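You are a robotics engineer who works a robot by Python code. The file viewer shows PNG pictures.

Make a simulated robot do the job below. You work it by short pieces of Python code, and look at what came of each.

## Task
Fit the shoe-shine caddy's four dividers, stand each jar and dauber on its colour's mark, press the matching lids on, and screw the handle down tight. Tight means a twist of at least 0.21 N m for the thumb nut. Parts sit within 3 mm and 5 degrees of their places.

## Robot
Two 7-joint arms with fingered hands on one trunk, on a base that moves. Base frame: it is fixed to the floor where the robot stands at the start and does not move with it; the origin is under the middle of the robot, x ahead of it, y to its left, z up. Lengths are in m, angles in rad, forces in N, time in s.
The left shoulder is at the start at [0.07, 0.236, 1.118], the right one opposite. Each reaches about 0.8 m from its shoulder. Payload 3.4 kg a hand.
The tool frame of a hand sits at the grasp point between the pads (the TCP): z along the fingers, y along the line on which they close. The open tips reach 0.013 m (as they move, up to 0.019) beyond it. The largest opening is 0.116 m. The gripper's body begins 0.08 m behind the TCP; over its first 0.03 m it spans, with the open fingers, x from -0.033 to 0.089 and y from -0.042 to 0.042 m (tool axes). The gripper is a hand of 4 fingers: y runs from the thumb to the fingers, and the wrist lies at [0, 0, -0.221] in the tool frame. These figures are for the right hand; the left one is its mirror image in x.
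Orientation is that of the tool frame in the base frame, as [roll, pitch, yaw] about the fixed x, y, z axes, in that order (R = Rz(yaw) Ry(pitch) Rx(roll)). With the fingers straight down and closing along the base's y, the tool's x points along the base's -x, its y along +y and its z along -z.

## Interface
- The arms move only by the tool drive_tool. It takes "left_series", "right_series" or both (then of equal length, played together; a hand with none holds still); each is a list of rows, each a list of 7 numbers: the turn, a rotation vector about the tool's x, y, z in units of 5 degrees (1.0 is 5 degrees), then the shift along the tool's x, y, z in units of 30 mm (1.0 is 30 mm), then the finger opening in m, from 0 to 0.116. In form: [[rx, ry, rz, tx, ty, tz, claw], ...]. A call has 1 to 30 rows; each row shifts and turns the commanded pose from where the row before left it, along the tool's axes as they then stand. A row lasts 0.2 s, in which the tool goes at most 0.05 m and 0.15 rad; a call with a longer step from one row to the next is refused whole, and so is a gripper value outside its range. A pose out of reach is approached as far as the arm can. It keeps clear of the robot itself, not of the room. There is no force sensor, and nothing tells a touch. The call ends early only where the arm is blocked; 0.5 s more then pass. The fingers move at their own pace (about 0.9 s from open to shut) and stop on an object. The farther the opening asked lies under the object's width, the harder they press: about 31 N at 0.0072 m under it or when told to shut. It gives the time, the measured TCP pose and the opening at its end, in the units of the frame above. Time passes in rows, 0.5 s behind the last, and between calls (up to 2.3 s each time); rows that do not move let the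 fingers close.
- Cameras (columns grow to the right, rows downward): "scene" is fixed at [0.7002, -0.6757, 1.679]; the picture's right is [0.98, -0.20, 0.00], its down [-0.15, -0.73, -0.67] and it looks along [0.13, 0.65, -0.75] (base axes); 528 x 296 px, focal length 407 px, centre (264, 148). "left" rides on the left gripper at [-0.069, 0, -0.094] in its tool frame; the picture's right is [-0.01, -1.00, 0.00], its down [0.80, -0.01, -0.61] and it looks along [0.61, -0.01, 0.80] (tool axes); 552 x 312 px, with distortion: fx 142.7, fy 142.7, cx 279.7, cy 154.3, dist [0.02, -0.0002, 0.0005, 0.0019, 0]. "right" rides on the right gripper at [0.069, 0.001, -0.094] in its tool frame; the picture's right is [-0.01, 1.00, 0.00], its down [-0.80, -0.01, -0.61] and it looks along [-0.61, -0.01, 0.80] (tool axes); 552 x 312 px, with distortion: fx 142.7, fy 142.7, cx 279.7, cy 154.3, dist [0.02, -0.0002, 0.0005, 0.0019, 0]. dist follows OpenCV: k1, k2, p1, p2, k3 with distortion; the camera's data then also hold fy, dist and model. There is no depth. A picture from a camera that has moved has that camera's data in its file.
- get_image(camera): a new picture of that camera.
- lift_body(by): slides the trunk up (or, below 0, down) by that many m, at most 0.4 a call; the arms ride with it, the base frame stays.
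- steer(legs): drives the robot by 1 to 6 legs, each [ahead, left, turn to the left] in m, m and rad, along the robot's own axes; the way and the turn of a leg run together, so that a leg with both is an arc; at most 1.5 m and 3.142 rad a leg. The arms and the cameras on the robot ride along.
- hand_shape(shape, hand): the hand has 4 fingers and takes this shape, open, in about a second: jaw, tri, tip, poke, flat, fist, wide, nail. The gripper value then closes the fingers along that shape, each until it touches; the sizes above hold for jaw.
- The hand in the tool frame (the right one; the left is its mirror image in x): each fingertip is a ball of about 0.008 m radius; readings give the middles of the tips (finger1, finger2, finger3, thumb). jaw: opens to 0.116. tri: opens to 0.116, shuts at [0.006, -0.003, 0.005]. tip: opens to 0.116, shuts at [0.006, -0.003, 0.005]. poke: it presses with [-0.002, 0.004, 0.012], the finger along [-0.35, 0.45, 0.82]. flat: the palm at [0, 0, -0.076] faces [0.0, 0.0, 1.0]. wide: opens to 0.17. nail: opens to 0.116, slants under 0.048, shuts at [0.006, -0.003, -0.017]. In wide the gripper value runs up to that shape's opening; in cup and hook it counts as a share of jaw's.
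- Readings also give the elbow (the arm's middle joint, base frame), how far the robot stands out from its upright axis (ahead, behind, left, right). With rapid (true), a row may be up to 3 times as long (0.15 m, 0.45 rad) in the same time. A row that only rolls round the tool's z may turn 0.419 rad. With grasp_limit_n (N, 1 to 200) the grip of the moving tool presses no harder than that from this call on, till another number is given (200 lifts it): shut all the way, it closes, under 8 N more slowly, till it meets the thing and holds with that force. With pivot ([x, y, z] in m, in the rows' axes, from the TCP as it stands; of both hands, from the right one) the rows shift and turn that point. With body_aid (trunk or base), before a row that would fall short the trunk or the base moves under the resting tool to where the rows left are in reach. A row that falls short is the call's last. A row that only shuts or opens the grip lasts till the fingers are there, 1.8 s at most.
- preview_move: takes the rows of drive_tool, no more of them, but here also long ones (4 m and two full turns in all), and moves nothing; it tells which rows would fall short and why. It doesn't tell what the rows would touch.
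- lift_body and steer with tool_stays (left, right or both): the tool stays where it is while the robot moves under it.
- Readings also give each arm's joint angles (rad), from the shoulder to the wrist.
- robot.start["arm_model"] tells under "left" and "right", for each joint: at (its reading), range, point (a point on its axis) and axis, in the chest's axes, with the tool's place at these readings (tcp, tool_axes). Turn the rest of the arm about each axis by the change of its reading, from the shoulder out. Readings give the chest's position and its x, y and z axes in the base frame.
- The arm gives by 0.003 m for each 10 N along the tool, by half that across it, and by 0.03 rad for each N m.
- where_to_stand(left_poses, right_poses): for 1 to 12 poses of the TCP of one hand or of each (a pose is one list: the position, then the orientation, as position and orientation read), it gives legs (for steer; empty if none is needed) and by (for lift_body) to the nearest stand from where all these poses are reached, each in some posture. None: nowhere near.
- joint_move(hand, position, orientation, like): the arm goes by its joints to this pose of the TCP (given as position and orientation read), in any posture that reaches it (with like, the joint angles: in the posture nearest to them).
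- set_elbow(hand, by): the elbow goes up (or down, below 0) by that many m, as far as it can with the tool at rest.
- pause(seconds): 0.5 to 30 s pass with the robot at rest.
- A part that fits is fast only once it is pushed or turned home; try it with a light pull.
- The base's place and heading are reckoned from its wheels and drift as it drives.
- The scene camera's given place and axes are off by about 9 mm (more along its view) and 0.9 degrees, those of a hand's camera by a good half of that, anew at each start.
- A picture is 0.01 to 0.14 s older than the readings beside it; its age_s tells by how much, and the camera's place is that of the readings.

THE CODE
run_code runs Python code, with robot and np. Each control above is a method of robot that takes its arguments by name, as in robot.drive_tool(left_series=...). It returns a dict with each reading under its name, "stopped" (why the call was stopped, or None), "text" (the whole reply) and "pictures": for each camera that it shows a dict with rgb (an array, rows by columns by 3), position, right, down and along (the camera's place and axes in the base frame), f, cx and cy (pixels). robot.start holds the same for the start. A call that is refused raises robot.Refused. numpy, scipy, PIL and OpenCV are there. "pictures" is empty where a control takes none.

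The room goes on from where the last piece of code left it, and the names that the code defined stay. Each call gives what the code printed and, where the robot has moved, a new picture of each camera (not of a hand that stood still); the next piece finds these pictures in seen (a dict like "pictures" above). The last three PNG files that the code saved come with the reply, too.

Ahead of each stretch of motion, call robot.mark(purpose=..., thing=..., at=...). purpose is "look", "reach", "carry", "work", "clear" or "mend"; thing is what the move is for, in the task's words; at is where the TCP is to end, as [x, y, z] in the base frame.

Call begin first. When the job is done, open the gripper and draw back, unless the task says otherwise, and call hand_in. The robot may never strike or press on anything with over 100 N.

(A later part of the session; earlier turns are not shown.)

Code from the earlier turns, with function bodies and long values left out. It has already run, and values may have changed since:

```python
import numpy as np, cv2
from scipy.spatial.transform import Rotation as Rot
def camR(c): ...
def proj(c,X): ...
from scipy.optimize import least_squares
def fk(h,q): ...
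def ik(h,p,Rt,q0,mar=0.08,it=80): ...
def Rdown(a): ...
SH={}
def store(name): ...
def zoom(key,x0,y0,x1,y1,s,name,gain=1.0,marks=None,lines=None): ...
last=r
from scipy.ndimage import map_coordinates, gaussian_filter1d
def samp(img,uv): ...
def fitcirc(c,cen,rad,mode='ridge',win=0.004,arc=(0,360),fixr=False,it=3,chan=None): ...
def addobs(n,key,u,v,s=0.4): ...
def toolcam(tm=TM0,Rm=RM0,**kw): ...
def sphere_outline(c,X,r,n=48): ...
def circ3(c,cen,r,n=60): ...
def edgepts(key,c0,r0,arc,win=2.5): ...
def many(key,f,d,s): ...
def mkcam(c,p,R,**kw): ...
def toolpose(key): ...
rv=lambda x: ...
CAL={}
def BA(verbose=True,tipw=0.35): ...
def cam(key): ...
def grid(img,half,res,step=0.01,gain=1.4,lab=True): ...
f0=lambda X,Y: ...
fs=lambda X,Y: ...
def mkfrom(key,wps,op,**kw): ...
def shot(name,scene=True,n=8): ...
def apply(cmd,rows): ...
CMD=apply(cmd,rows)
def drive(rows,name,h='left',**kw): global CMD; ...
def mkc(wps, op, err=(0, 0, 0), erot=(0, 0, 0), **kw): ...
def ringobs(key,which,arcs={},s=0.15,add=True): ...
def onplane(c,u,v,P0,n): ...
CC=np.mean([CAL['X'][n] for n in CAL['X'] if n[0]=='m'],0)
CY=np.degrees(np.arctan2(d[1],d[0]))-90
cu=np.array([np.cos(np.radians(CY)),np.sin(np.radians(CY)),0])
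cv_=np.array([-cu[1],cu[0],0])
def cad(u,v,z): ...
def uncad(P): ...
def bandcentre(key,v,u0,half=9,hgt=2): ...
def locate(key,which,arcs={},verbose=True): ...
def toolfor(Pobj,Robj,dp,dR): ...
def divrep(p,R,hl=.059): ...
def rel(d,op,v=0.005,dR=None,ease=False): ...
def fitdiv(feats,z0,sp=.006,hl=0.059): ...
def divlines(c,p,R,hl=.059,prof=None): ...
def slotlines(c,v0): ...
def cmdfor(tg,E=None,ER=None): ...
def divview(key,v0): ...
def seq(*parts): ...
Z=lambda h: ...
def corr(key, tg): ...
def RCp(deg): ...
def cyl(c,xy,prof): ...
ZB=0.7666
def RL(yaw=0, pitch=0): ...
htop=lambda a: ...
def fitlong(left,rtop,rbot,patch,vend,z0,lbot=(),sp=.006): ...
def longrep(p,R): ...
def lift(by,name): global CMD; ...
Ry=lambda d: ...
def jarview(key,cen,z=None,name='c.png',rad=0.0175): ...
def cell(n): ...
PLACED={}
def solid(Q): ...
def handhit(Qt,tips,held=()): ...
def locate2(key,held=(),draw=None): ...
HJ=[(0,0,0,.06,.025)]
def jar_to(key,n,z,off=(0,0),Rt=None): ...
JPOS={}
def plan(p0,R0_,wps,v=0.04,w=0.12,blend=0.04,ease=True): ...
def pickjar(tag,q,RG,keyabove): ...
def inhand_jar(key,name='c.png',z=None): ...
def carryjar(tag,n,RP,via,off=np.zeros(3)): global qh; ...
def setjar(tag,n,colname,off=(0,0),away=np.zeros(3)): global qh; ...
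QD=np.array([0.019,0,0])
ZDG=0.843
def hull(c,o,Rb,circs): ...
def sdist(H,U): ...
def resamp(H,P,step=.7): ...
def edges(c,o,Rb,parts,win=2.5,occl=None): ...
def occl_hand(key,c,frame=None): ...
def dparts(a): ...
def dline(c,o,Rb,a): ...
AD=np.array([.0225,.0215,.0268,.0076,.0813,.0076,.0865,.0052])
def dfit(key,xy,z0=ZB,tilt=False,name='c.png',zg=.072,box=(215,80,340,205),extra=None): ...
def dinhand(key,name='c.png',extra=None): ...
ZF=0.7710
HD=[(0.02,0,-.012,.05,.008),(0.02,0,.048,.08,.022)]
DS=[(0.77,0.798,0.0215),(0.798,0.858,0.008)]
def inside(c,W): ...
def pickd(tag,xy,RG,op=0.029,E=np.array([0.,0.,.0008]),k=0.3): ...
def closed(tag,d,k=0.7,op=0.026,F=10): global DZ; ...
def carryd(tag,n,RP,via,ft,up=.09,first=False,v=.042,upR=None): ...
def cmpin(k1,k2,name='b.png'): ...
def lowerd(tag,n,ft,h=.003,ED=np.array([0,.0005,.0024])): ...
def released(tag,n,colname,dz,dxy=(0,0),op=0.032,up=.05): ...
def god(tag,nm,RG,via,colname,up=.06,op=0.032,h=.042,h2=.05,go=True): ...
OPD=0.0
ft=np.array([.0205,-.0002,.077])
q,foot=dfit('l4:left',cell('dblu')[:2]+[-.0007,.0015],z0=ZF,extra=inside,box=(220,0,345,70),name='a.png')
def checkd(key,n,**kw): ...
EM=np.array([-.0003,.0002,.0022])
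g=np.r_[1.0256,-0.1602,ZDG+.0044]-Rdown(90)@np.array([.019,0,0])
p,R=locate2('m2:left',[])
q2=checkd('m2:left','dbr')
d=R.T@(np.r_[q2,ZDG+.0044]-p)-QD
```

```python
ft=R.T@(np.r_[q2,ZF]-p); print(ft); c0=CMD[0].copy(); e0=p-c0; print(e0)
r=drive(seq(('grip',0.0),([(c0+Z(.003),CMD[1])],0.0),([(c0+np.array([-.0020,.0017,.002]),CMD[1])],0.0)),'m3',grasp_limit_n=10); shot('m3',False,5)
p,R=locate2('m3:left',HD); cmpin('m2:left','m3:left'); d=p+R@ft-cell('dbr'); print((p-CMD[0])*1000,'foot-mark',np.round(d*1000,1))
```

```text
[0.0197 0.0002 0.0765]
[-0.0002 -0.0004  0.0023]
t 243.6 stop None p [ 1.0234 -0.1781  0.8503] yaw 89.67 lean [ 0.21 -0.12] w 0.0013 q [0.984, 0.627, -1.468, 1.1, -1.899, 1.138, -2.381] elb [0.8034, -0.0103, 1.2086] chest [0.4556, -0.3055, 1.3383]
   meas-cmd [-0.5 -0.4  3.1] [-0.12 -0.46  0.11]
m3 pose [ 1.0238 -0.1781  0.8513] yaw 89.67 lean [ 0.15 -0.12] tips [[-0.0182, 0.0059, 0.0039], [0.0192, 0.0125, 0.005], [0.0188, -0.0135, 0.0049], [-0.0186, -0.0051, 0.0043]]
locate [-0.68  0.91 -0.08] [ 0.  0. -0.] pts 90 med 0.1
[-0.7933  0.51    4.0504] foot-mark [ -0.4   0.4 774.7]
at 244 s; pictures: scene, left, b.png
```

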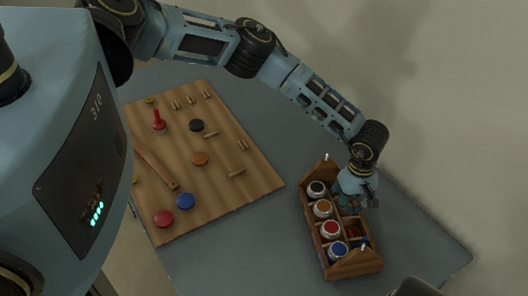

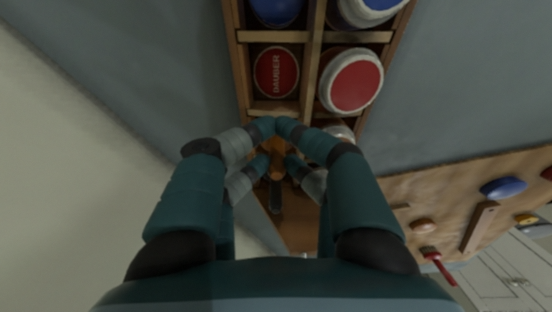

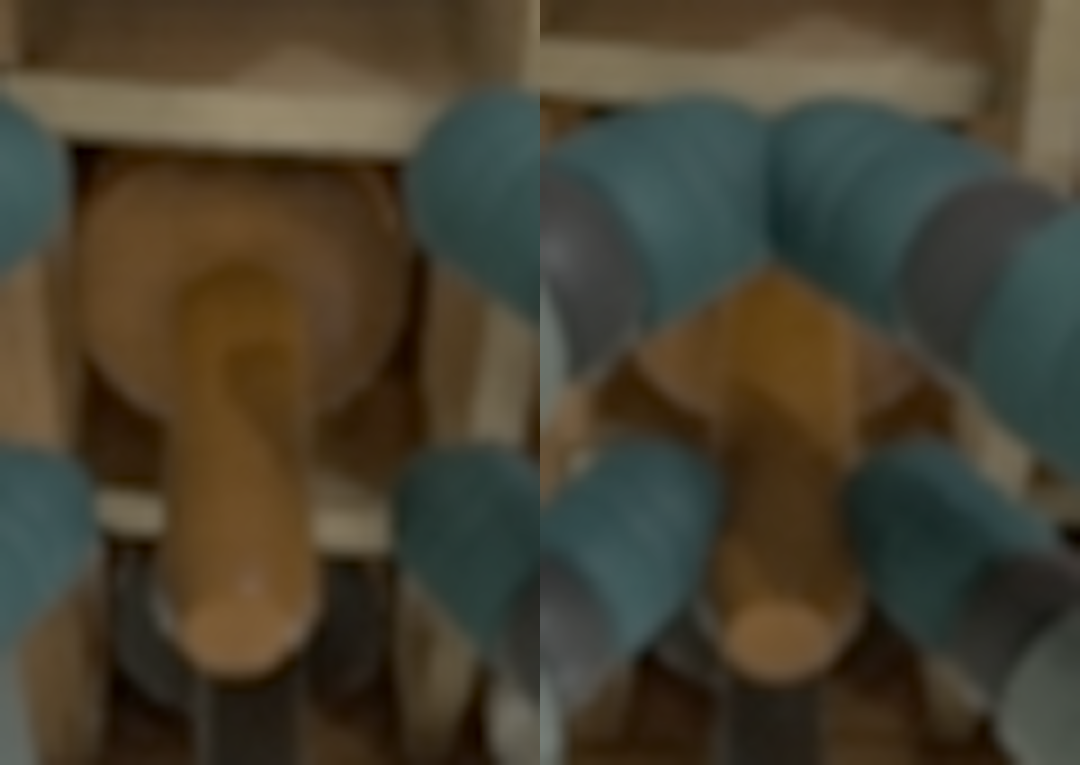

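```python
def touchd(tag,n,dv,held=HD):
    r=drive(seq(([(CMD[0]+np.array(dv),CMD[1])],0.0,dict(v=.004,ease=False))),tag); shot(tag,False,5)
    p,R=locate2(tag+':left',held); d=p+R@ft-cell(n); print((p-CMD[0])*1000,'foot-mark',np.round(d*1000,1)); return d
def letgo(tag,colname,op=0.032,up=.05):
    robot.mark(purpose='clear',thing=colname+' dauber',at=(CMD[0]+Z(up)).tolist())
    r=drive(seq(('grip',op),([(CMD[0]+Z(up),CMD[1])],op,dict(v=.018,ease=False))),tag); shot(tag,True,6)
d=touchd('m6','dbr',[0,0,-.0022])
if np.linalg.norm(d[:2])<.0016 and d[2]<ZF+.002:
    letgo('m7','brown'); p,R=locate2('m7:left',[]); checkd('m7:left','dbr')
```

```text
t 244.2 stop None p [ 1.0239 -0.1784  0.8484] yaw 89.61 lean [-0.04 -0.17] w 0.0012 q [0.981, 0.623, -1.468, 1.091, -1.897, 1.134, -2.388] elb [0.8062, -0.0102, 1.2055] chest [0.4557, -0.3056, 1.3383]
   meas-cmd [ 0.  -0.7  3.4] [-0.17 -0.21  0.06]
m6 pose [ 1.0244 -0.1775  0.8492] yaw 89.56 lean [ 0.01 -0.13] tips [[-0.0182, 0.0059, 0.0039], [0.0192, 0.0125, 0.005], [0.0188, -0.0135, 0.0049], [-0.0186, -0.0051, 0.0043]]
locate [-0.83  0.8   0.1 ] [ 0.  0. -0.] pts 90 med 0.1
[-0.3444  1.0217  4.3369] foot-mark [ -0.1   0.9 772.8]
t 246.1 stop None p [ 1.0216 -0.1778  0.8983] yaw 89.61 lean [ 0.03 -0.17] w 0.0317 q [1.047, 0.721, -1.45, 1.271, -1.888, 1.234, -2.323] elb [0.8044, 0.014, 1.2265] chest [0.4556, -0.3055, 1.3383]
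   meas-cmd [-2.3 -0.1  3.3] [-0.17 -0.28  0.06]
m7 pose [ 1.0226 -0.177   0.8985] yaw 89.58 lean [ 0.08 -0.12] tips [[-0.0186, 0.0241, 0.0044], [0.0198, 0.0241, 0.0047], [0.0183, -0.0241, 0.0038], [-0.0183, -0.0239, 0.005]]
locate [0.06 1.28 0.33] [ 0. -0.  0.] pts 90 med 0.12
dauber [ 1.0233 -0.1576] tilt [-0. -0.] foot [ 1.0233 -0.1576  0.771 ] pts [96, 47] med 0.34
dbr off [-0.8  0.4]
at 246 s; pictures: scene, left, c.png
```

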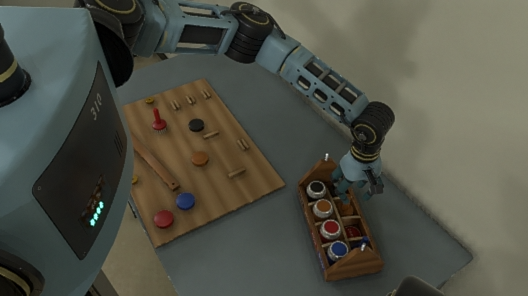

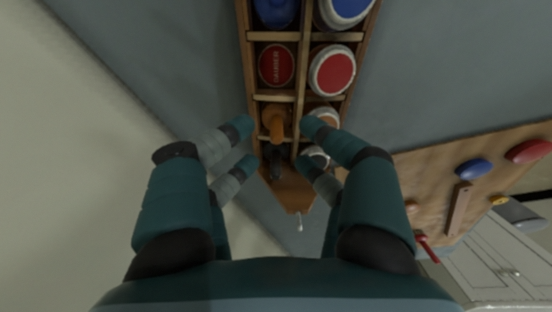

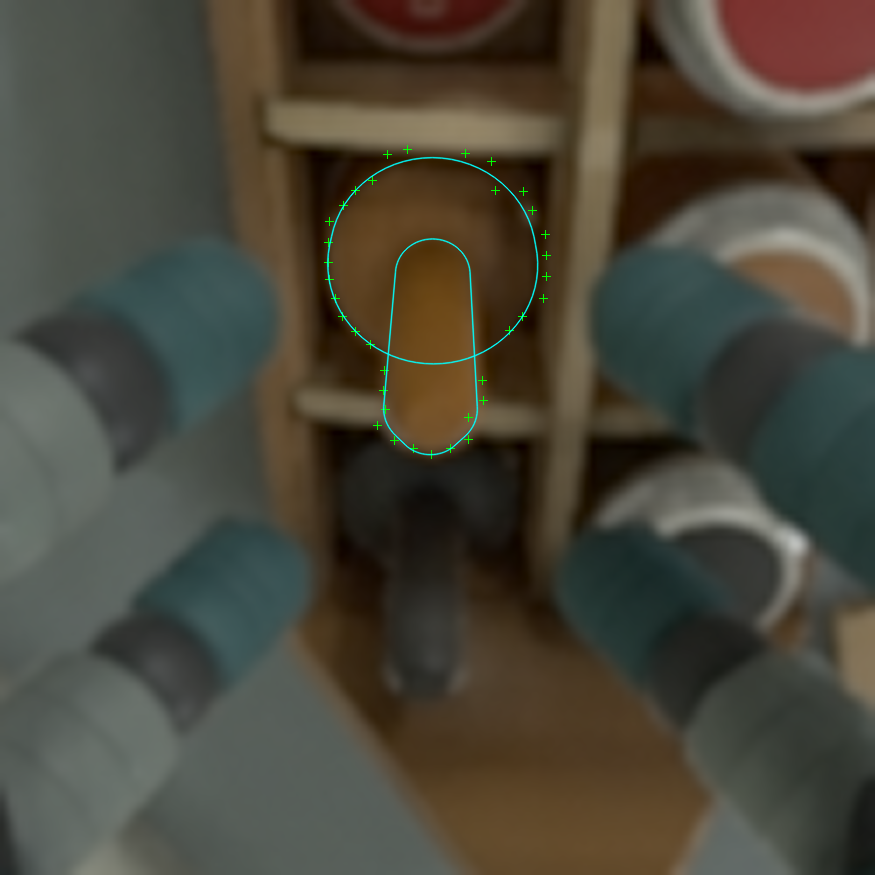

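```python
def discpts(key,c,cen,rad,win,held,tips,p0,R0_,mode='disc'):
    th=np.radians(np.arange(0,360,4.)); D=np.stack([np.cos(th),np.sin(th),0*th],1); ok=np.ones(len(th),bool); tt=np.linspace(0.012,.9,140)[None,:,None]
    for rr in(rad-.0015,rad+.0015):
        Pw=cen+D*rr; S=Pw[:,None]+(c['position']-Pw)[:,None]*tt; q=S-CC; hi=S[...,2]>cen[2]+.0045
        ok&=~(solid(np.stack([q@cu,q@cv_,S[...,2]],-1))&hi).any(1); ok&=~handhit((S-p0)@R0_,tips,held).any(1)
        uv=proj(c,Pw); ok&=(uv[:,0]>4)&(uv[:,0]<548)&(uv[:,1]>4)&(uv[:,1]<250)&((Pw-c['position'])@c['along']>0.02)
    D=D[ok]
    if len(D)<12: return np.zeros((0,2))
    rr=rad+np.linspace(-win,win,31); G=cen+D[:,None]*rr[None,:,None]; uv=proj(c,G.reshape(-1,3)).reshape(len(D),31,2)
    g=gaussian_filter1d(samp(c['rgb'],uv),1.8,axis=1,order=1,mode='nearest'); s=g.sum(2) if mode=='disc' else np.linalg.norm(g,axis=2); j=s[:,1:-1].argmax(1)+1; i=np.arange(len(D))
    den=np.minimum(s[i,j-1]-2*s[i,j]+s[i,j+1],-1e-9); off=(0.5*(s[i,j-1]-s[i,j+1])/den).clip(-1,1); good=(j>1)&(j<29)
    return (uv[i,j]+off[:,None]*(uv[i,j+1]-uv[i,j-1])/2)[good]
def normrays(c,U):
    K=np.array([[c['f'],0,c['cx']],[0,c['fy'],c['cy']],[0,0,1]]); return np.c_[cv2.undistortPoints(U[:,None].astype(float),K,np.array(c['dist'],float))[:,0],np.ones(len(U))]
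def hitz(c,N,z):
    d=N@camR(c).T; return c['position']+d*((z-c['position'][2])/d[:,2])[:,None]
for nm in JPOS:
    OB=[]
    for k in['h7','i7','j4','j5','j7','k4','k5','k7','l4','l5','l7','m2','m7','g7','f7','h4','i4']:
        key=k+':left'
        if key not in CAL['tp'] or (nm=='blu' and k[0] in'fgh') or (nm=='blu' and k=='i4') or (nm=='red' and k in('f7','g7','h4')) or (nm=='br' and k=='f7'): continue
        c=cam(key); U=discpts(key,c,JPOS[nm],.0175,.002,HJ if k in('h4','i4') else HD,SH[key]['read']['left_fingertips'],*CAL['tp'][key])
        if len(U)>30: OB.append((k,c,normrays(c,U)))
    def f(x): 
        e=np.concatenate([np.linalg.norm(hitz(c,N,x[2])[:,:2]-x[:2],axis=1)-x[3] for k,c,N in OB])/.0002; return e/(1+e*e/2)**.25
    o=least_squares(f,np.r_[JPOS[nm],.0175],x_scale=1e-3); print(nm,np.round(o.x,4),'off mark',np.round((o.x[:2]-cell('j'+nm)[:2])*1000,1),[k for k,_,_ in OB],np.median(np.abs(o.fun))*.2)
RG=Rdown(215); QD=np.array([.0182,0,0])
xy=god('n','dred',RG,[(np.array([0.89,-0.13,0.95]),Rdown(115)),(np.array([0.70,0.17,0.945]),Rdown(190))],'red',up=.045,h2=.04)
```

```text
blk [ 0.9619 -0.1733  0.9691  0.    ] off mark [ -2.8 -75.2] ['f7'] 7.755714089239409e-07
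br [ 0.9645 -0.1572  0.8283  0.0176] off mark [-0.1  0.6] ['h7', 'k4', 'k5', 'k7', 'g7', 'h4'] 0.09532763372403252
red [ 0.9646 -0.2173  0.8282  0.0175] off mark [0.3 0.1] ['h7', 'i7', 'j4', 'j5', 'j7', 'l4', 'l5', 'l7', 'm2', 'm7', 'i4'] 0.1223398654486757
blu [ 0.9642 -0.2754  0.8285  0.0174] off mark [0.2 1.6] ['i7', 'l4', 'l7'] 0.07624182476315827
22
preview: every row is in reach
left fingertips at the last pose, as now bent (base frame): [[0.586, 0.294, 0.88], [0.555, 0.272, 0.88], [0.582, 0.232, 0.881], [0.613, 0.254, 0.88]]
t 251.1 stop None p [0.5852 0.2652 0.8847] yaw 214.98 lean [-0.13  0.09] w 0.0317 q [1.1, 2.189, -2.382, 1.7, -1.173, 0.386, -1.606] elb [0.5033, 0.1691, 1.384] chest [0.4538, -0.3036, 1.3367]
   meas-cmd [-1.3  0.1 -1.1] [-0.01 -0.17  0.18]
n1 pose [0.5858 0.2652 0.8849] yaw 214.95 lean [-0.14  0.  ] tips [[-0.0186, 0.0241, 0.0044], [0.0198, 0.0241, 0.0047], [0.0183, -0.0241, 0.0038], [-0.0183, -0.0239, 0.005]]
dauber [0.5715 0.2543] tilt [-0.  0.] foot [0.5715 0.2543 0.7666] pts [105, 53] med 0.3
at 251 s; pictures: scene, left, c.png
```

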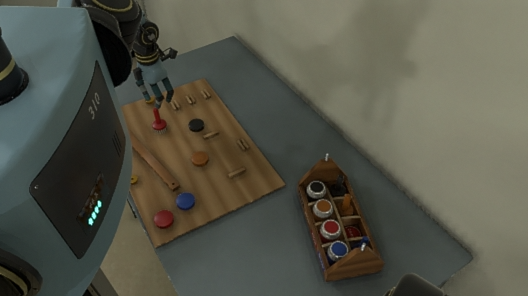

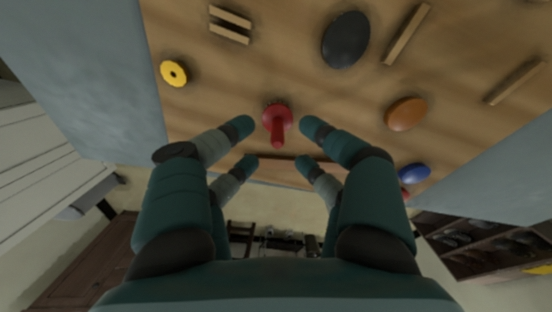

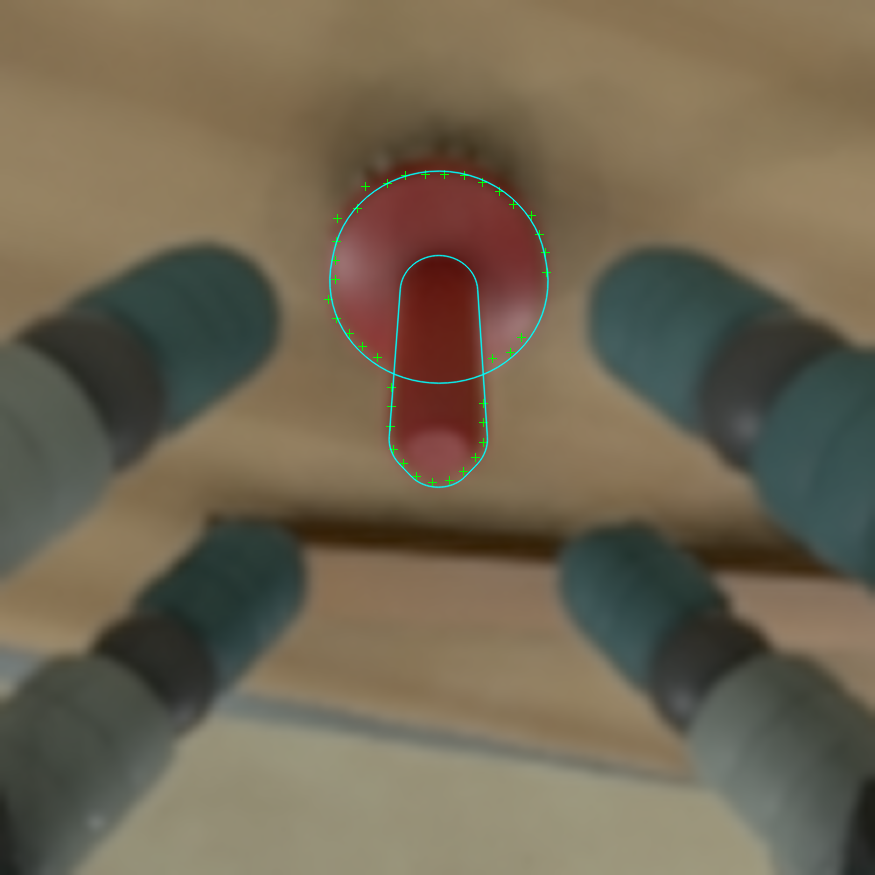

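```python
for nm,v_ in dict(br=(0.9645,-0.1572),red=(0.9646,-0.2173),blu=(0.9642,-0.2754),blk=(0.9645,-0.0988)).items(): JPOS[nm]=np.r_[v_,0.8283]
def dfit(key,xy,z0=ZB,tilt=False,name='c.png',zg=.072,box=(215,80,340,205),extra=None):
    c=cam(key); oc0=occl_hand(key,c); x=np.r_[xy,0,0.]; x0=x.copy()
    oc=lambda W:oc0(W)|(W[:,2]<z0+.0255)|(extra(c,W) if extra is not None else False)
    def fr(x): Rb=rv([x[2],x[3],0]); return np.r_[x[:2],z0+zg]-Rb@[0,0,zg],Rb
    for win in(4,2.5,2):
        Us=edges(c,*fr(x),dparts(AD),win,oc)
        def f(x):
            e=np.concatenate([sdist(hull(c,*fr(x),p)[0],U) for p,U in zip(dparts(AD),Us) if len(U)])/.3
            return np.r_[(x-x0)/np.array([.004,.004]+[.05 if tilt else 1e-5]*2),e/(1+e*e)**.35]
        o=least_squares(f,x,x_scale=[1e-3,1e-3,1e-2,1e-2]); x=o.x
    print('dauber',np.round(x[:2],4),'tilt',np.round(np.degrees(x[2:]),1),'foot',np.round(fr(x)[0],4),'pts',[len(U) for U in Us],'med',round(np.median(np.abs(o.fun[4:]))*.3,2))
    zoom(key,*box,7,name,1.4,lines=dline(c,*fr(x),AD),marks=np.vstack(Us)[::4]); return x[:2],fr(x)[0]
xy,_=dfit('n1:left',xy)
q2,d=pickd('n',xy,RG,E=np.array([-.0018,-.0006,-.0016]),k=.3)
```

```text
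dauber [0.5724 0.2551] tilt [ 0. -0.] foot [0.5724 0.2551 0.7666] pts [45, 52] med 0.23
t 253.0 stop None p [0.587  0.2648 0.844 ] yaw 214.87 lean [ 0.2  -0.18] w 0.0292 q [1.094, 1.969, -2.555, 1.578, -0.654, 0.222, -1.976] elb [0.5515, 0.1822, 1.3545] chest [0.4537, -0.304, 1.3352]
   meas-cmd [-1.8 -1.1 -0.4] [-0.28 -0.36  0.02]
n2 pose [0.5869 0.2651 0.8437] yaw 214.85 lean [ 0.2  -0.22] tips [[-0.0191, 0.0218, 0.0058], [0.0185, 0.0223, 0.0042], [0.0186, -0.0234, 0.004], [-0.0187, -0.0212, 0.0042]]
dauber [0.5722 0.2552] tilt [ 0. -0.] foot [0.5722 0.2552 0.7666] pts [43, 90] med 0.23
handle-pinch (tool) [-0.5  0.3  0.7]
at 253 s; pictures: scene, left, c.png, b.png
```

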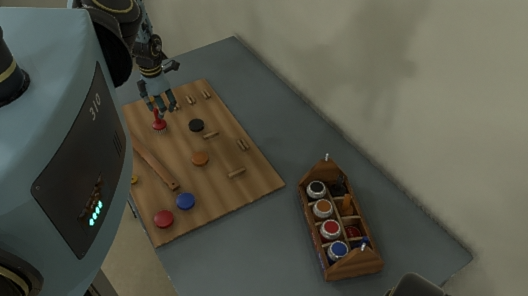

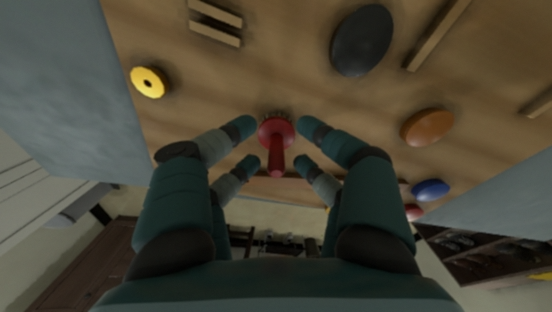

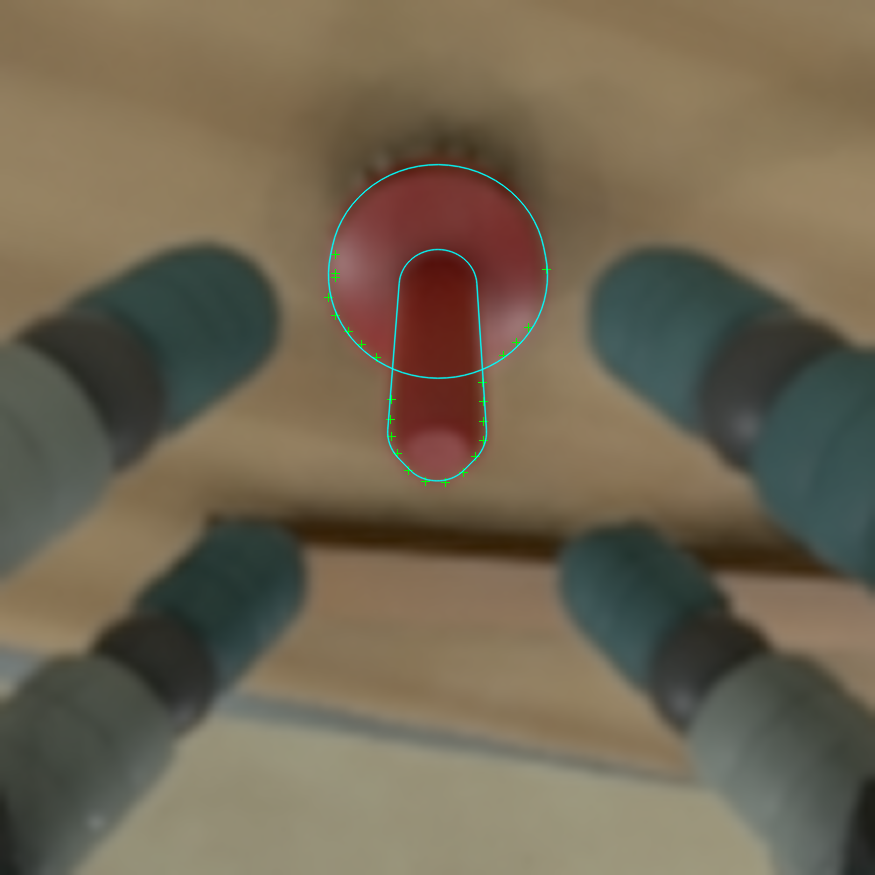

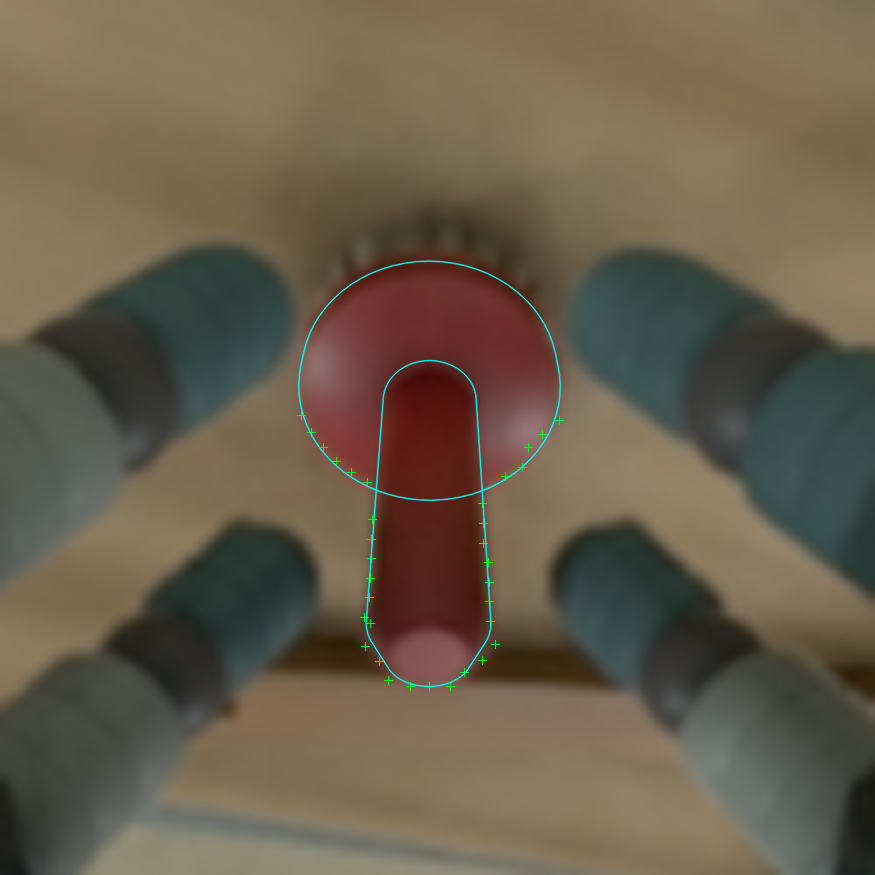

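```python
LM={nm:(JPOS[nm],.0175,'disc') for nm in JPOS}   # landmarks: circles in the caddy
def locate3(key,held=(),draw=None,use=None,sz=.0006):
    p0,R0_=toolpose(key); CAL['cams'].pop(key,None); c=cam(key); tips=SH[key]['read']['left_fingertips']; x=np.zeros(6)
    def camx(x): R=rv(x[3:])@R0_; return mkcam(c,p0+x[:3]+R@CAL['tm'],R@CAL['Rm'])
    for win in(.003,.0018):
        OB=[]
        for nm,(cen,rad,mode) in LM.items():
            if use is not None and nm not in use: continue
            U=discpts(key,camx(x),cen,rad,win,held,tips,p0,R0_,mode)
            if len(U)>12: OB.append((nm,cen,rad,U,normrays(c,U)))
        if not OB: print('no landmarks'); CAL['tp'][key]=(p0,R0_); return p0,R0_
        def f(x):
            cc=camx(x); e=np.concatenate([np.linalg.norm(hitz(cc,N,cen[2])[:,:2]-cen[:2],axis=1)-rad for nm,cen,rad,U,N in OB])/.0002
            return np.r_[x/np.array([.002,.002,sz,.0015,.0015,.003]),e/(1+e*e/2)**.25*.4]
        o=least_squares(f,x,x_scale=1e-3); x=o.x
    p=p0+x[:3]; R=rv(x[3:])@R0_; print('locate3',np.round(x[:3]*1000,2),np.round(np.degrees(x[3:]),2),{nm:len(U) for nm,_,_,U,_ in OB},'med',round(float(np.median(np.abs(o.fun[6:]))/.4*.2),2))
    CAL['tp'][key]=(p,R); CAL['cams'][key]=camx(x)
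    if draw: zoom(key,100,0,460,200,4,draw,1.4,marks=np.vstack([U[::2] for _,_,_,U,_ in OB]))
    return p,R
f1=closed('n',d,F=10); p,R=toolpose('n3:left'); ft=R.T@(np.r_[q2,ZB]-p); print('foot from before',np.round(ft*1000,1))
tips=np.array(last['left_fingertips'])
if abs(tips[1,1]-tips[2,1]-.026)<.003 and np.linalg.norm((f1-ft)[:2])<.004:
    robot.mark(purpose='carry',thing='red dauber',at=(cell('dred')+0.018*cv_+Z(.848)).tolist())
    if carryd('n','dred',Rdown(CY+270),[(np.array([0.70,0.15,0.95]),Rdown(230)),(np.array([0.90,-0.18,0.955]),Rdown(262))],ft,up=.07,first=True):
        p,R=locate3('n4:left',HD,'a.png'); cmpin('n3:left','n4:left'); print((p-CMD[0])*1000,'foot-mark',np.round((p+R@ft-cell('dred'))*1000,1))
```

```text
t 255.1 stop None p [0.5886 0.2636 0.843 ] yaw 214.87 lean [ 0.2  -0.18] w 0.0019 q [1.094, 1.967, -2.555, 1.578, -0.654, 0.22, -1.972] elb [0.5518, 0.1829, 1.3545] chest [0.4535, -0.304, 1.3352]
   meas-cmd [-0.2 -2.3 -1.4] [-0.28 -0.36  0.02]
n3 pose [0.5887 0.2638 0.8436] yaw 214.89 lean [ 0.24 -0.24] tips [[-0.0192, 0.0048, 0.005], [0.0184, 0.0143, 0.0048], [0.019, -0.0141, 0.0039], [-0.0196, -0.006, 0.0042]]
dauber [0.5731 0.253 ] tilt [ 0.  -1.2] foot [0.5746 0.253  0.7666] pts [13, 36] med 0.17
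pinch in tool [19.  0.  5.] foot in tool [17.8 -0.4 76.9]
foot from before [18.5  2.8 76.9]
24
preview: left hand would fall short: row 19, 20, 21, 22, 23, 24 (row 19: joint 1, 2 at its end (1 is at the shoulder); short by 0.043 m and 0.035 rad; another posture of the arm reaches the last pose; with body_aid the robot looks for a place from which the rows are in reach)
left fingertips at the last pose, as now bent (base frame): [[1.021, -0.181, 0.893], [1.012, -0.218, 0.893], [1.04, -0.219, 0.894], [1.032, -0.181, 0.894]]
at 255 s; pictures: scene, left, c.png
```

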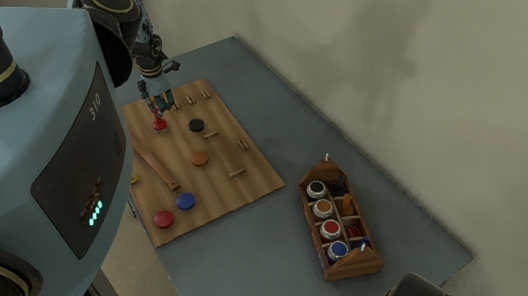

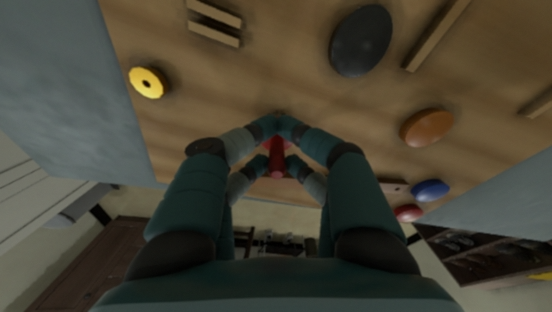

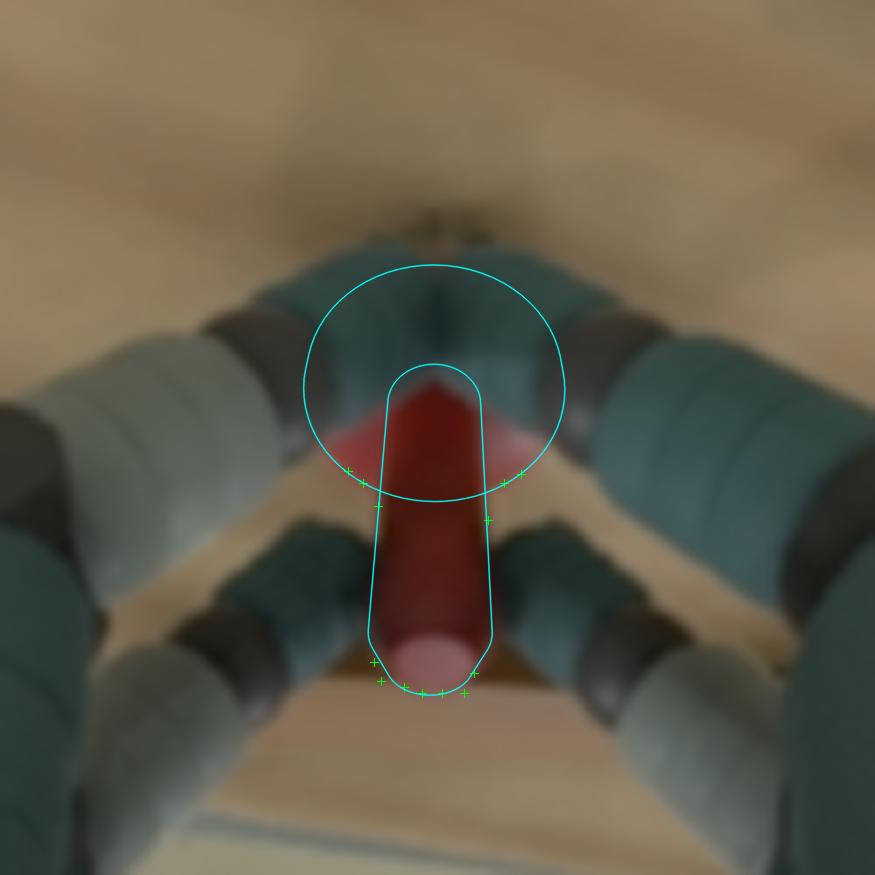

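```python
ft=np.array([.0185,-.0002,.0769]); RP=Rdown(CY+270); tg=cmdfor((cell('dred')+Z(0.820)-RP@ft,RP),np.array([0,0,.001]))
def trial(via,up=.07):
    rows=seq(([(CMD[0]+Z(.02),CMD[1])],OPD,dict(v=.01,ease=False)),([(CMD[0]+Z(up),CMD[1])]+via+[(tg[0]+Z(.06),tg[1]),tg],OPD,dict(v=.042,w=.14,blend=.03)))
    r=robot.preview_move(left_series=rows); print(len(rows),r['text'].split('\n')[0][:200]); return r
for via in [[((0.65,0.25,0.96),222),((0.80,0.02,0.955),245),((0.91,-0.19,0.955),265)],
            [((0.75,0.25,0.95),230),((0.86,0.0,0.955),250),((0.91,-0.19,0.955),265)],
            [((0.72,0.20,0.90),230),((0.86,-0.05,0.93),250),((0.91,-0.19,0.955),265)],
            [((0.78,0.22,0.93),230),((0.88,-0.03,0.955),250),((0.92,-0.19,0.955),265)],
            [((0.62,0.25,0.97),222),((0.75,0.1,0.97),240),((0.90,-0.18,0.955),262)]]:
    r=trial([(np.array(a),Rdown(b)) for a,b in via])
print({k:v for k,v in r.items() if k not in('text','pictures')})
```

```text
25 left hand would fall short: row 19, 20, 21, 22, 23, 24 (row 19: joint 1, 2 at its end (1 is at the shoulder); short by 0.011 m and 0.017 rad; another posture of the arm reaches the last pose; with bod
25 left hand would fall short: row 19, 20, 21, 22, 23, 24, 25 (row 19: joint 1, 2 at its end (1 is at the shoulder); short by 0.005 m and 0.0 rad; another posture of the arm reaches the last pose; with b
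24 left hand would fall short: row 19, 20, 21, 22, 23, 24 (row 19: joint 1, 2 at its end (1 is at the shoulder); short by 0.044 m and 0.035 rad; another posture of the arm reaches the last pose; with bod
25 left hand would fall short: row 19, 20, 21, 22, 23, 24, 25 (row 19: joint 1, 2 at its end (1 is at the shoulder); short by 0.005 m and 0.0 rad; another posture of the arm reaches the last pose; with b
25 left hand would fall short: row 20, 21, 22, 23, 24 (row 20: joint 1, 2 at its end (1 is at the shoulder); short by 0.043 m and 0.035 rad; another posture of the arm reaches the last pose; with body_ai
{'stopped': None, 'left hand would fall short': 'row 20, 21, 22, 23, 24 (row 20: joint 1, 2 at its end (1 is at the shoulder); short by 0.043 m and 0.035 rad; another posture of the arm reaches the last pose; with body_aid the robot looks for a place from which the rows are in reach)', 'left fingertips at the last pose, as now bent (base frame)': [[1.018, -0.181, 0.893], [1.009, -0.219, 0.893], [1.037, -0.219, 0.894], [1.029, -0.181, 0.894]]}
at 255 s; pictures: scene
```

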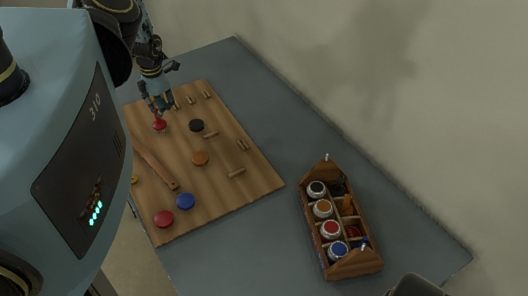

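```python
AM=robot.start['arm_model']['left']; print(AM); print({k:v for k,v in last.items() if 'chest' in k or 'joint' in k})
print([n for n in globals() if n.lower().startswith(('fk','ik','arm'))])
```

```text
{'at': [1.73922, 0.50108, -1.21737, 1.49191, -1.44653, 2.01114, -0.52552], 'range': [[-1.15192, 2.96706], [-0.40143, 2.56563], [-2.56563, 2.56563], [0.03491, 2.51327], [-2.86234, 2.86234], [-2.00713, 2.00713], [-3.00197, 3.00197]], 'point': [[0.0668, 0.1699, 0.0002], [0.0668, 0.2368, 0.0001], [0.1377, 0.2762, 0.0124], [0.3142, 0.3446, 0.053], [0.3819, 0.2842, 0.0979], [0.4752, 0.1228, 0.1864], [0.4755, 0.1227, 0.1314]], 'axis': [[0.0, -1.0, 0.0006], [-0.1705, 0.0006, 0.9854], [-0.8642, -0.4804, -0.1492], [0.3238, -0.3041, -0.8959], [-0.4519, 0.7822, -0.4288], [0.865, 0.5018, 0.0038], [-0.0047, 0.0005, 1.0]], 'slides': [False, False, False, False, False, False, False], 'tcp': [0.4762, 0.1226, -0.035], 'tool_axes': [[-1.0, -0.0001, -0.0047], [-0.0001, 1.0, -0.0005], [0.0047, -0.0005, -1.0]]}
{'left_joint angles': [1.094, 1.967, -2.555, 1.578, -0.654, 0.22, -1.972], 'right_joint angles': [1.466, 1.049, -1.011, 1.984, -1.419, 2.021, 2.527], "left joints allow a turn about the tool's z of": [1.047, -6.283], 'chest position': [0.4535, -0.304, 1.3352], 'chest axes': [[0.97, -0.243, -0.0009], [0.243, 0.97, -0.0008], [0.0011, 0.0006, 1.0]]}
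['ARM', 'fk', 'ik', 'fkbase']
at 255 s; pictures: none, as the robot has not moved
```

```python
def tochest(p,R,rd=None):
    rd=last if rd is None else rd; C=Rot.from_matrix(np.array(rd['chest axes']).T).as_matrix(); return C.T@(np.array(p)-rd['chest position']),C.T@R,C
def selfmotion(p,R,q0,n=14,step=.15):
    pc,Rc,C=tochest(p,R); q,e,_=ik('left',pc,Rc,q0,mar=0.0); out=[]
    for sg in(-1,1):
        qq=q.copy(); prevn=None; L=[]
        for k in range(n):
            pp,RR,pts,axs=fk('left',qq); J=np.vstack([np.cross(axs,pp-pts).T,axs.T]); nn=np.linalg.svd(J)[2][-1]
            nn=nn*(sg*np.sign(nn[4]) if prevn is None else np.sign(nn@prevn)); prevn=nn
            q2_,e,pts=ik('left',pc,Rc,qq+step*nn*2,mar=0.0)
            if e>1e-3 or np.linalg.norm(q2_-qq)<.02: break
            qq=q2_; L.append((np.round(qq,2),np.round(C@pts[3]+last['chest position'],3)))
        out=(L[::-1]+[(np.round(q,2),'start')]) if sg<0 else out+L
    for a,b in out: print(a,b)
q0=np.array(last['left_joint angles'])
selfmotion(*CMD,q0); print(); selfmotion(CMD[0]+Z(.07),CMD[1],[1.1,2.189,-2.382,1.7,-1.173,0.386,-1.606])
```

```text
[ 1.78  2.56 -2.41  1.58 -1.82  0.86 -1.52] [0.414 0.121 1.269]
[ 1.76  2.54 -2.42  1.58 -1.8   0.84 -1.52] [0.416 0.124 1.273]
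[ 1.62  2.41 -2.49  1.58 -1.65  0.69 -1.48] [0.439 0.146 1.302]
[ 1.48  2.28 -2.54  1.58 -1.49  0.54 -1.48] [0.468 0.162 1.325]
[ 1.35  2.16 -2.56  1.58 -1.31  0.41 -1.53] [0.497 0.173 1.341]
[ 1.23  2.06 -2.56  1.58 -1.1   0.32 -1.63] [0.523 0.179 1.35 ]
[ 1.13  2.   -2.54  1.58 -0.88  0.25 -1.78] [0.542 0.182 1.355]
[ 1.04  1.95 -2.51  1.58 -0.66  0.22 -1.95] start
[ 0.96  1.91 -2.48  1.58 -0.44  0.19 -2.12] [0.568 0.183 1.359]
[ 0.88  1.88 -2.44  1.58 -0.22  0.18 -2.31] [0.578 0.183 1.359]
[ 0.8   1.85 -2.4   1.58 -0.    0.18 -2.49] [0.587 0.183 1.359]
[ 0.71  1.83 -2.34  1.58  0.21  0.18 -2.67] [0.596 0.183 1.359]
[ 0.6   1.8  -2.26  1.58  0.41  0.19 -2.84] [0.605 0.182 1.359]
[ 0.46  1.78 -2.16  1.58  0.6   0.21 -2.99] [0.614 0.181 1.358]
[ 0.44  1.78 -2.15  1.58  0.61  0.21 -3.  ] [0.615 0.181 1.357]

[ 1.49  2.57 -2.23  1.78 -1.67  0.87 -1.49] [0.405 0.125 1.334]
[ 1.32  2.46 -2.26  1.78 -1.53  0.71 -1.48] [0.432 0.142 1.366]
[ 1.15  2.35 -2.26  1.78 -1.37  0.56 -1.51] [0.463 0.154 1.39 ]
[ 0.99  2.26 -2.24  1.78 -1.19  0.44 -1.59] start
[ 0.85  2.2  -2.21  1.78 -0.99  0.35 -1.71] [0.518 0.166 1.415]
[ 0.73  2.15 -2.17  1.78 -0.78  0.3  -1.86] [0.538 0.168 1.42 ]
[ 0.63  2.11 -2.13  1.78 -0.56  0.26 -2.02] [0.554 0.169 1.423]
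[ 0.54  2.09 -2.09  1.78 -0.34  0.24 -2.2 ] [0.568 0.169 1.424]
[ 0.46  2.06 -2.05  1.78 -0.13  0.23 -2.38] [0.58  0.169 1.425]
[ 0.37  2.04 -2.01  1.78  0.09  0.23 -2.57] [0.591 0.169 1.425]
[ 0.28  2.03 -1.96  1.78  0.3   0.23 -2.75] [0.603 0.168 1.424]
[ 0.17  2.01 -1.9   1.78  0.51  0.25 -2.92] [0.615 0.167 1.423]
[ 0.11  2.   -1.86  1.78  0.61  0.27 -3.  ] [0.622 0.166 1.422]
at 255 s; pictures: none, as the robot has not moved
```

```python
r=drive(seq(([(CMD[0]+Z(.02),CMD[1])],OPD,dict(v=.01,ease=False)),([(CMD[0]+Z(.07),CMD[1])],OPD,dict(v=.025,ease=False))),'n3a')
def trial(via):
    rows=seq((via+[(tg[0]+Z(.06),tg[1]),tg],OPD,dict(v=.042,w=.14,blend=.03)))
    r=robot.preview_move(left_series=rows); print(len(rows),r['text'].split('\n')[0][:200]); return rows
for via in [[((0.70,0.15,0.95),230),((0.90,-0.18,0.955),262)],[((0.75,0.25,0.95),230),((0.86,0.0,0.955),250),((0.91,-0.19,0.955),265)],[((0.72,0.30,0.95),230),((0.88,0.05,0.955),250),((0.91,-0.19,0.955),265)]]:
    rows=trial([(np.array(a),Rdown(b)) for a,b in via])
```

```text
t 256.5 stop None p [0.5863 0.2658 0.9146] yaw 215.04 lean [0.07 0.09] w 0.0027 q [0.757, 2.159, -2.203, 1.773, -0.74, 0.293, -1.908] elb [0.5361, 0.1646, 1.4181] chest [0.4534, -0.3041, 1.3352]
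   meas-cmd [-2.5 -0.1  0.2] [-0.   -0.24  0.19]
21 every row is in reach
22 every row is in reach
23 every row is in reach
at 257 s; pictures: scene, left
```

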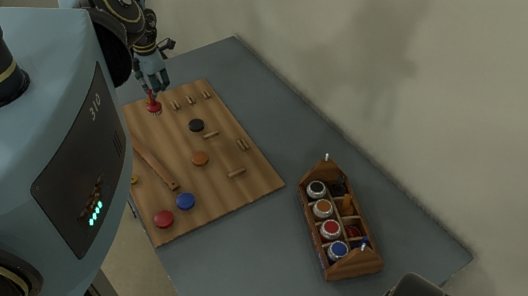

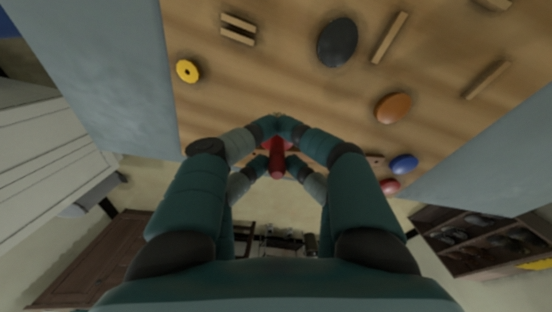

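```python
rows=trial([(np.array([0.70,0.15,0.945]),Rdown(230)),(np.array([0.90,-0.18,0.955]),Rdown(262))])
r=drive(rows,'n4'); print(r['text'][:300]); shot('n4')
p,R=locate3('n4:left',HD,'a.png'); cmpin('n3:left','n4:left'); print((p-CMD[0])*1000,'foot-mark',np.round((p+R@ft-cell('dred'))*1000,1))
```

```text
21 every row is in reach
t 262.6 stop None p [ 1.0237 -0.2003  0.8973] yaw 269.70 lean [ 0.09 -0.17] w 0.0027 q [0.85, 0.606, -1.101, 1.234, -2.121, 1.389, 0.778] elb [0.7922, -0.0063, 1.191] chest [0.4564, -0.3059, 1.3365]
   meas-cmd [-0.  -1.1  1.4] [-0.17 -0.34  0.15]
time: 262.6
left_position: [1.0237, -0.2003, 0.8973]
left_orientation: [-3.14, -0.003, -1.576]
left_gripper_width: 0.0027
left_shape: jaw
left_fingertips: [[-0.0192, 0.0048, 0.005], [0.0184, 0.0132, 0.0035], [0.0193, -0.0127, 0.0038], [-0.0196, -0.006, 0.0042]]
left_joint angles: [0.85, 0.606, -1.10
n4 pose [ 1.0233 -0.2002  0.8977] yaw 269.69 lean [ 0.07 -0.16] tips [[-0.0192, 0.0048, 0.005], [0.0184, 0.0132, 0.0035], [0.0193, -0.0127, 0.0038], [-0.0196, -0.006, 0.0042]]
locate3 [ 0.31 -0.12 -0.19] [ 0.   -0.01  0.02] {'blk': 20, 'br': 90, 'red': 26} med 0.12
[-0.0881 -1.0801  1.5999] foot-mark [  0.   -1.3 820.7]
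at 263 s; pictures: scene, left, a.png, b.png
```

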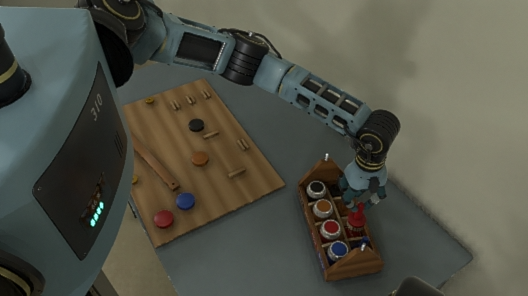

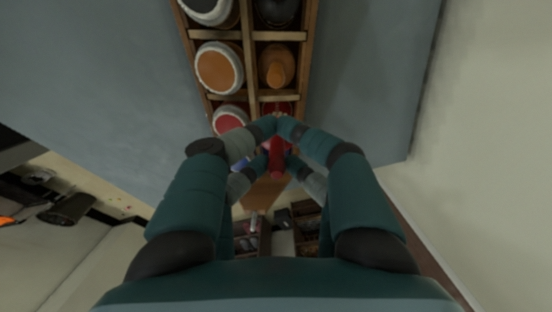

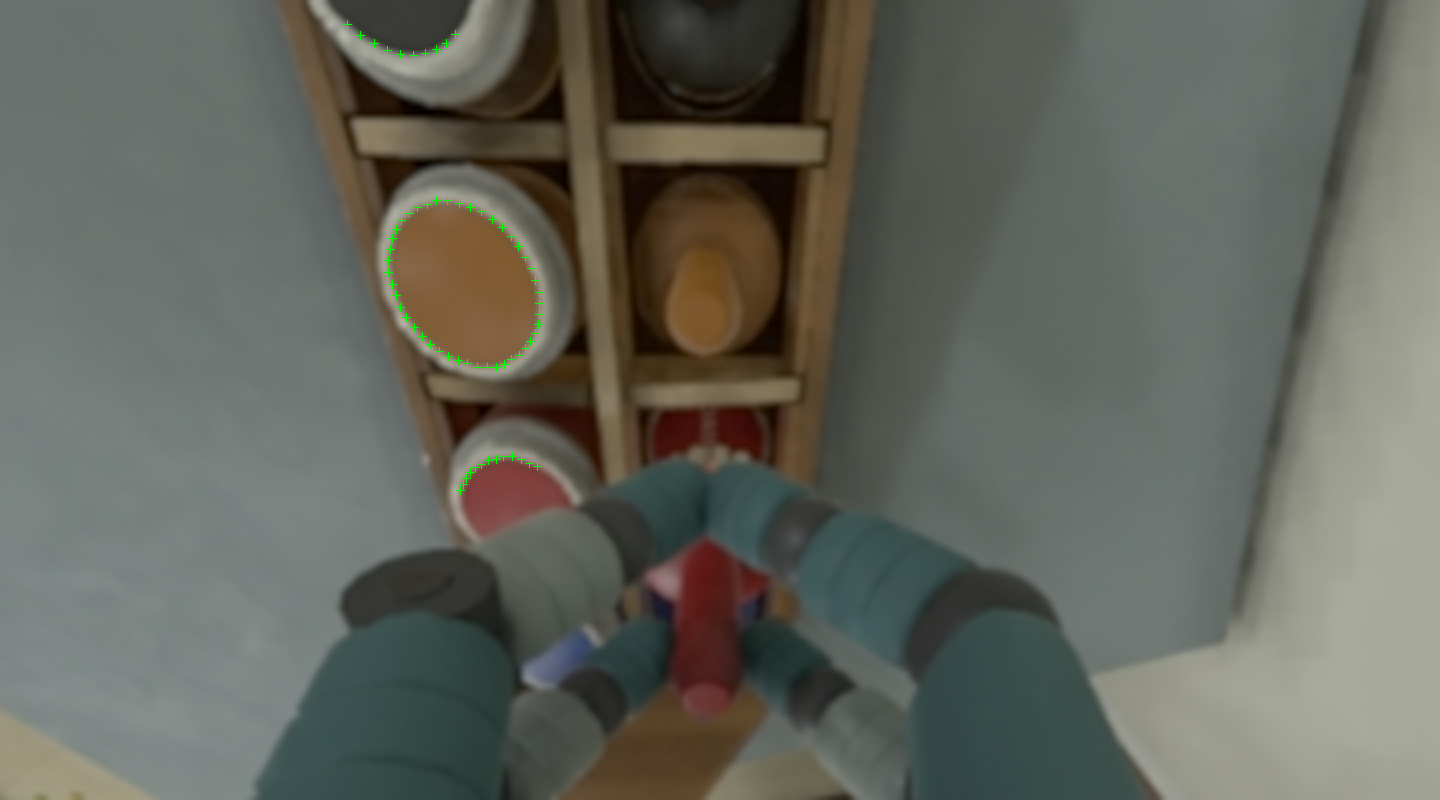

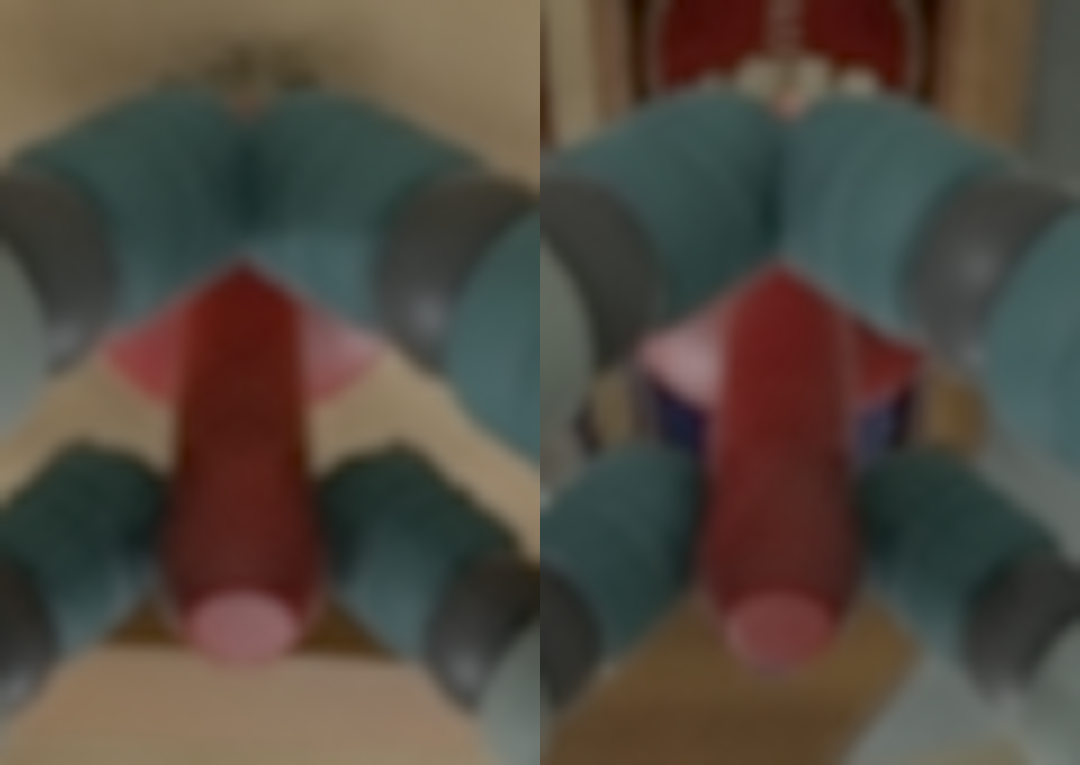

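```python
ZF=0.7714; ft=np.array([.0183,-.0002,.0769]); p,R=CAL['tp']['n4:left']; t=cell('dred')+Z(ZF+.0008)-R@ft-np.array([.0004,.0005,.0023])
r=drive(seq(([(t,CMD[1])],OPD,dict(v=.012))),'n5'); shot('n5',False,5)
p,R=locate3('n5:left',HD); cmpin('n3:left','n5:left'); d=p+R@ft-cell('dred'); print((p-CMD[0])*1000,'foot-mark',np.round(d*1000,1))
if np.linalg.norm(d[:2])<.0014 and d[2]<ZF+.002:
    letgo('n7','red'); PLACED['dred']=DS; p,R=locate3('n7:left',[],'a.png'); checkd('n7:left','dred')
```

```text
t 264.1 stop None p [ 1.023  -0.2005  0.8485] yaw 269.70 lean [-0.03 -0.17] w 0.0027 q [0.813, 0.527, -1.129, 1.065, -2.143, 1.272, 0.717] elb [0.7922, -0.0234, 1.172] chest [0.4564, -0.306, 1.3365]
   meas-cmd [-0.2 -0.8  1.8] [-0.17 -0.21  0.15]
n5 pose [ 1.0227 -0.2002  0.849 ] yaw 269.68 lean [-0.01 -0.18] tips [[-0.0192, 0.0048, 0.005], [0.0184, 0.0132, 0.0035], [0.0193, -0.0127, 0.0038], [-0.0196, -0.006, 0.0042]]
locate3 [-0.51  0.77 -0.56] [-0.01 -0.01 -0.  ] {'br': 90} med 0.07
[-0.9696  0.253   1.6612] foot-mark [ -1.5  -0.3 771.6]
at 264 s; pictures: scene, left, b.png
```

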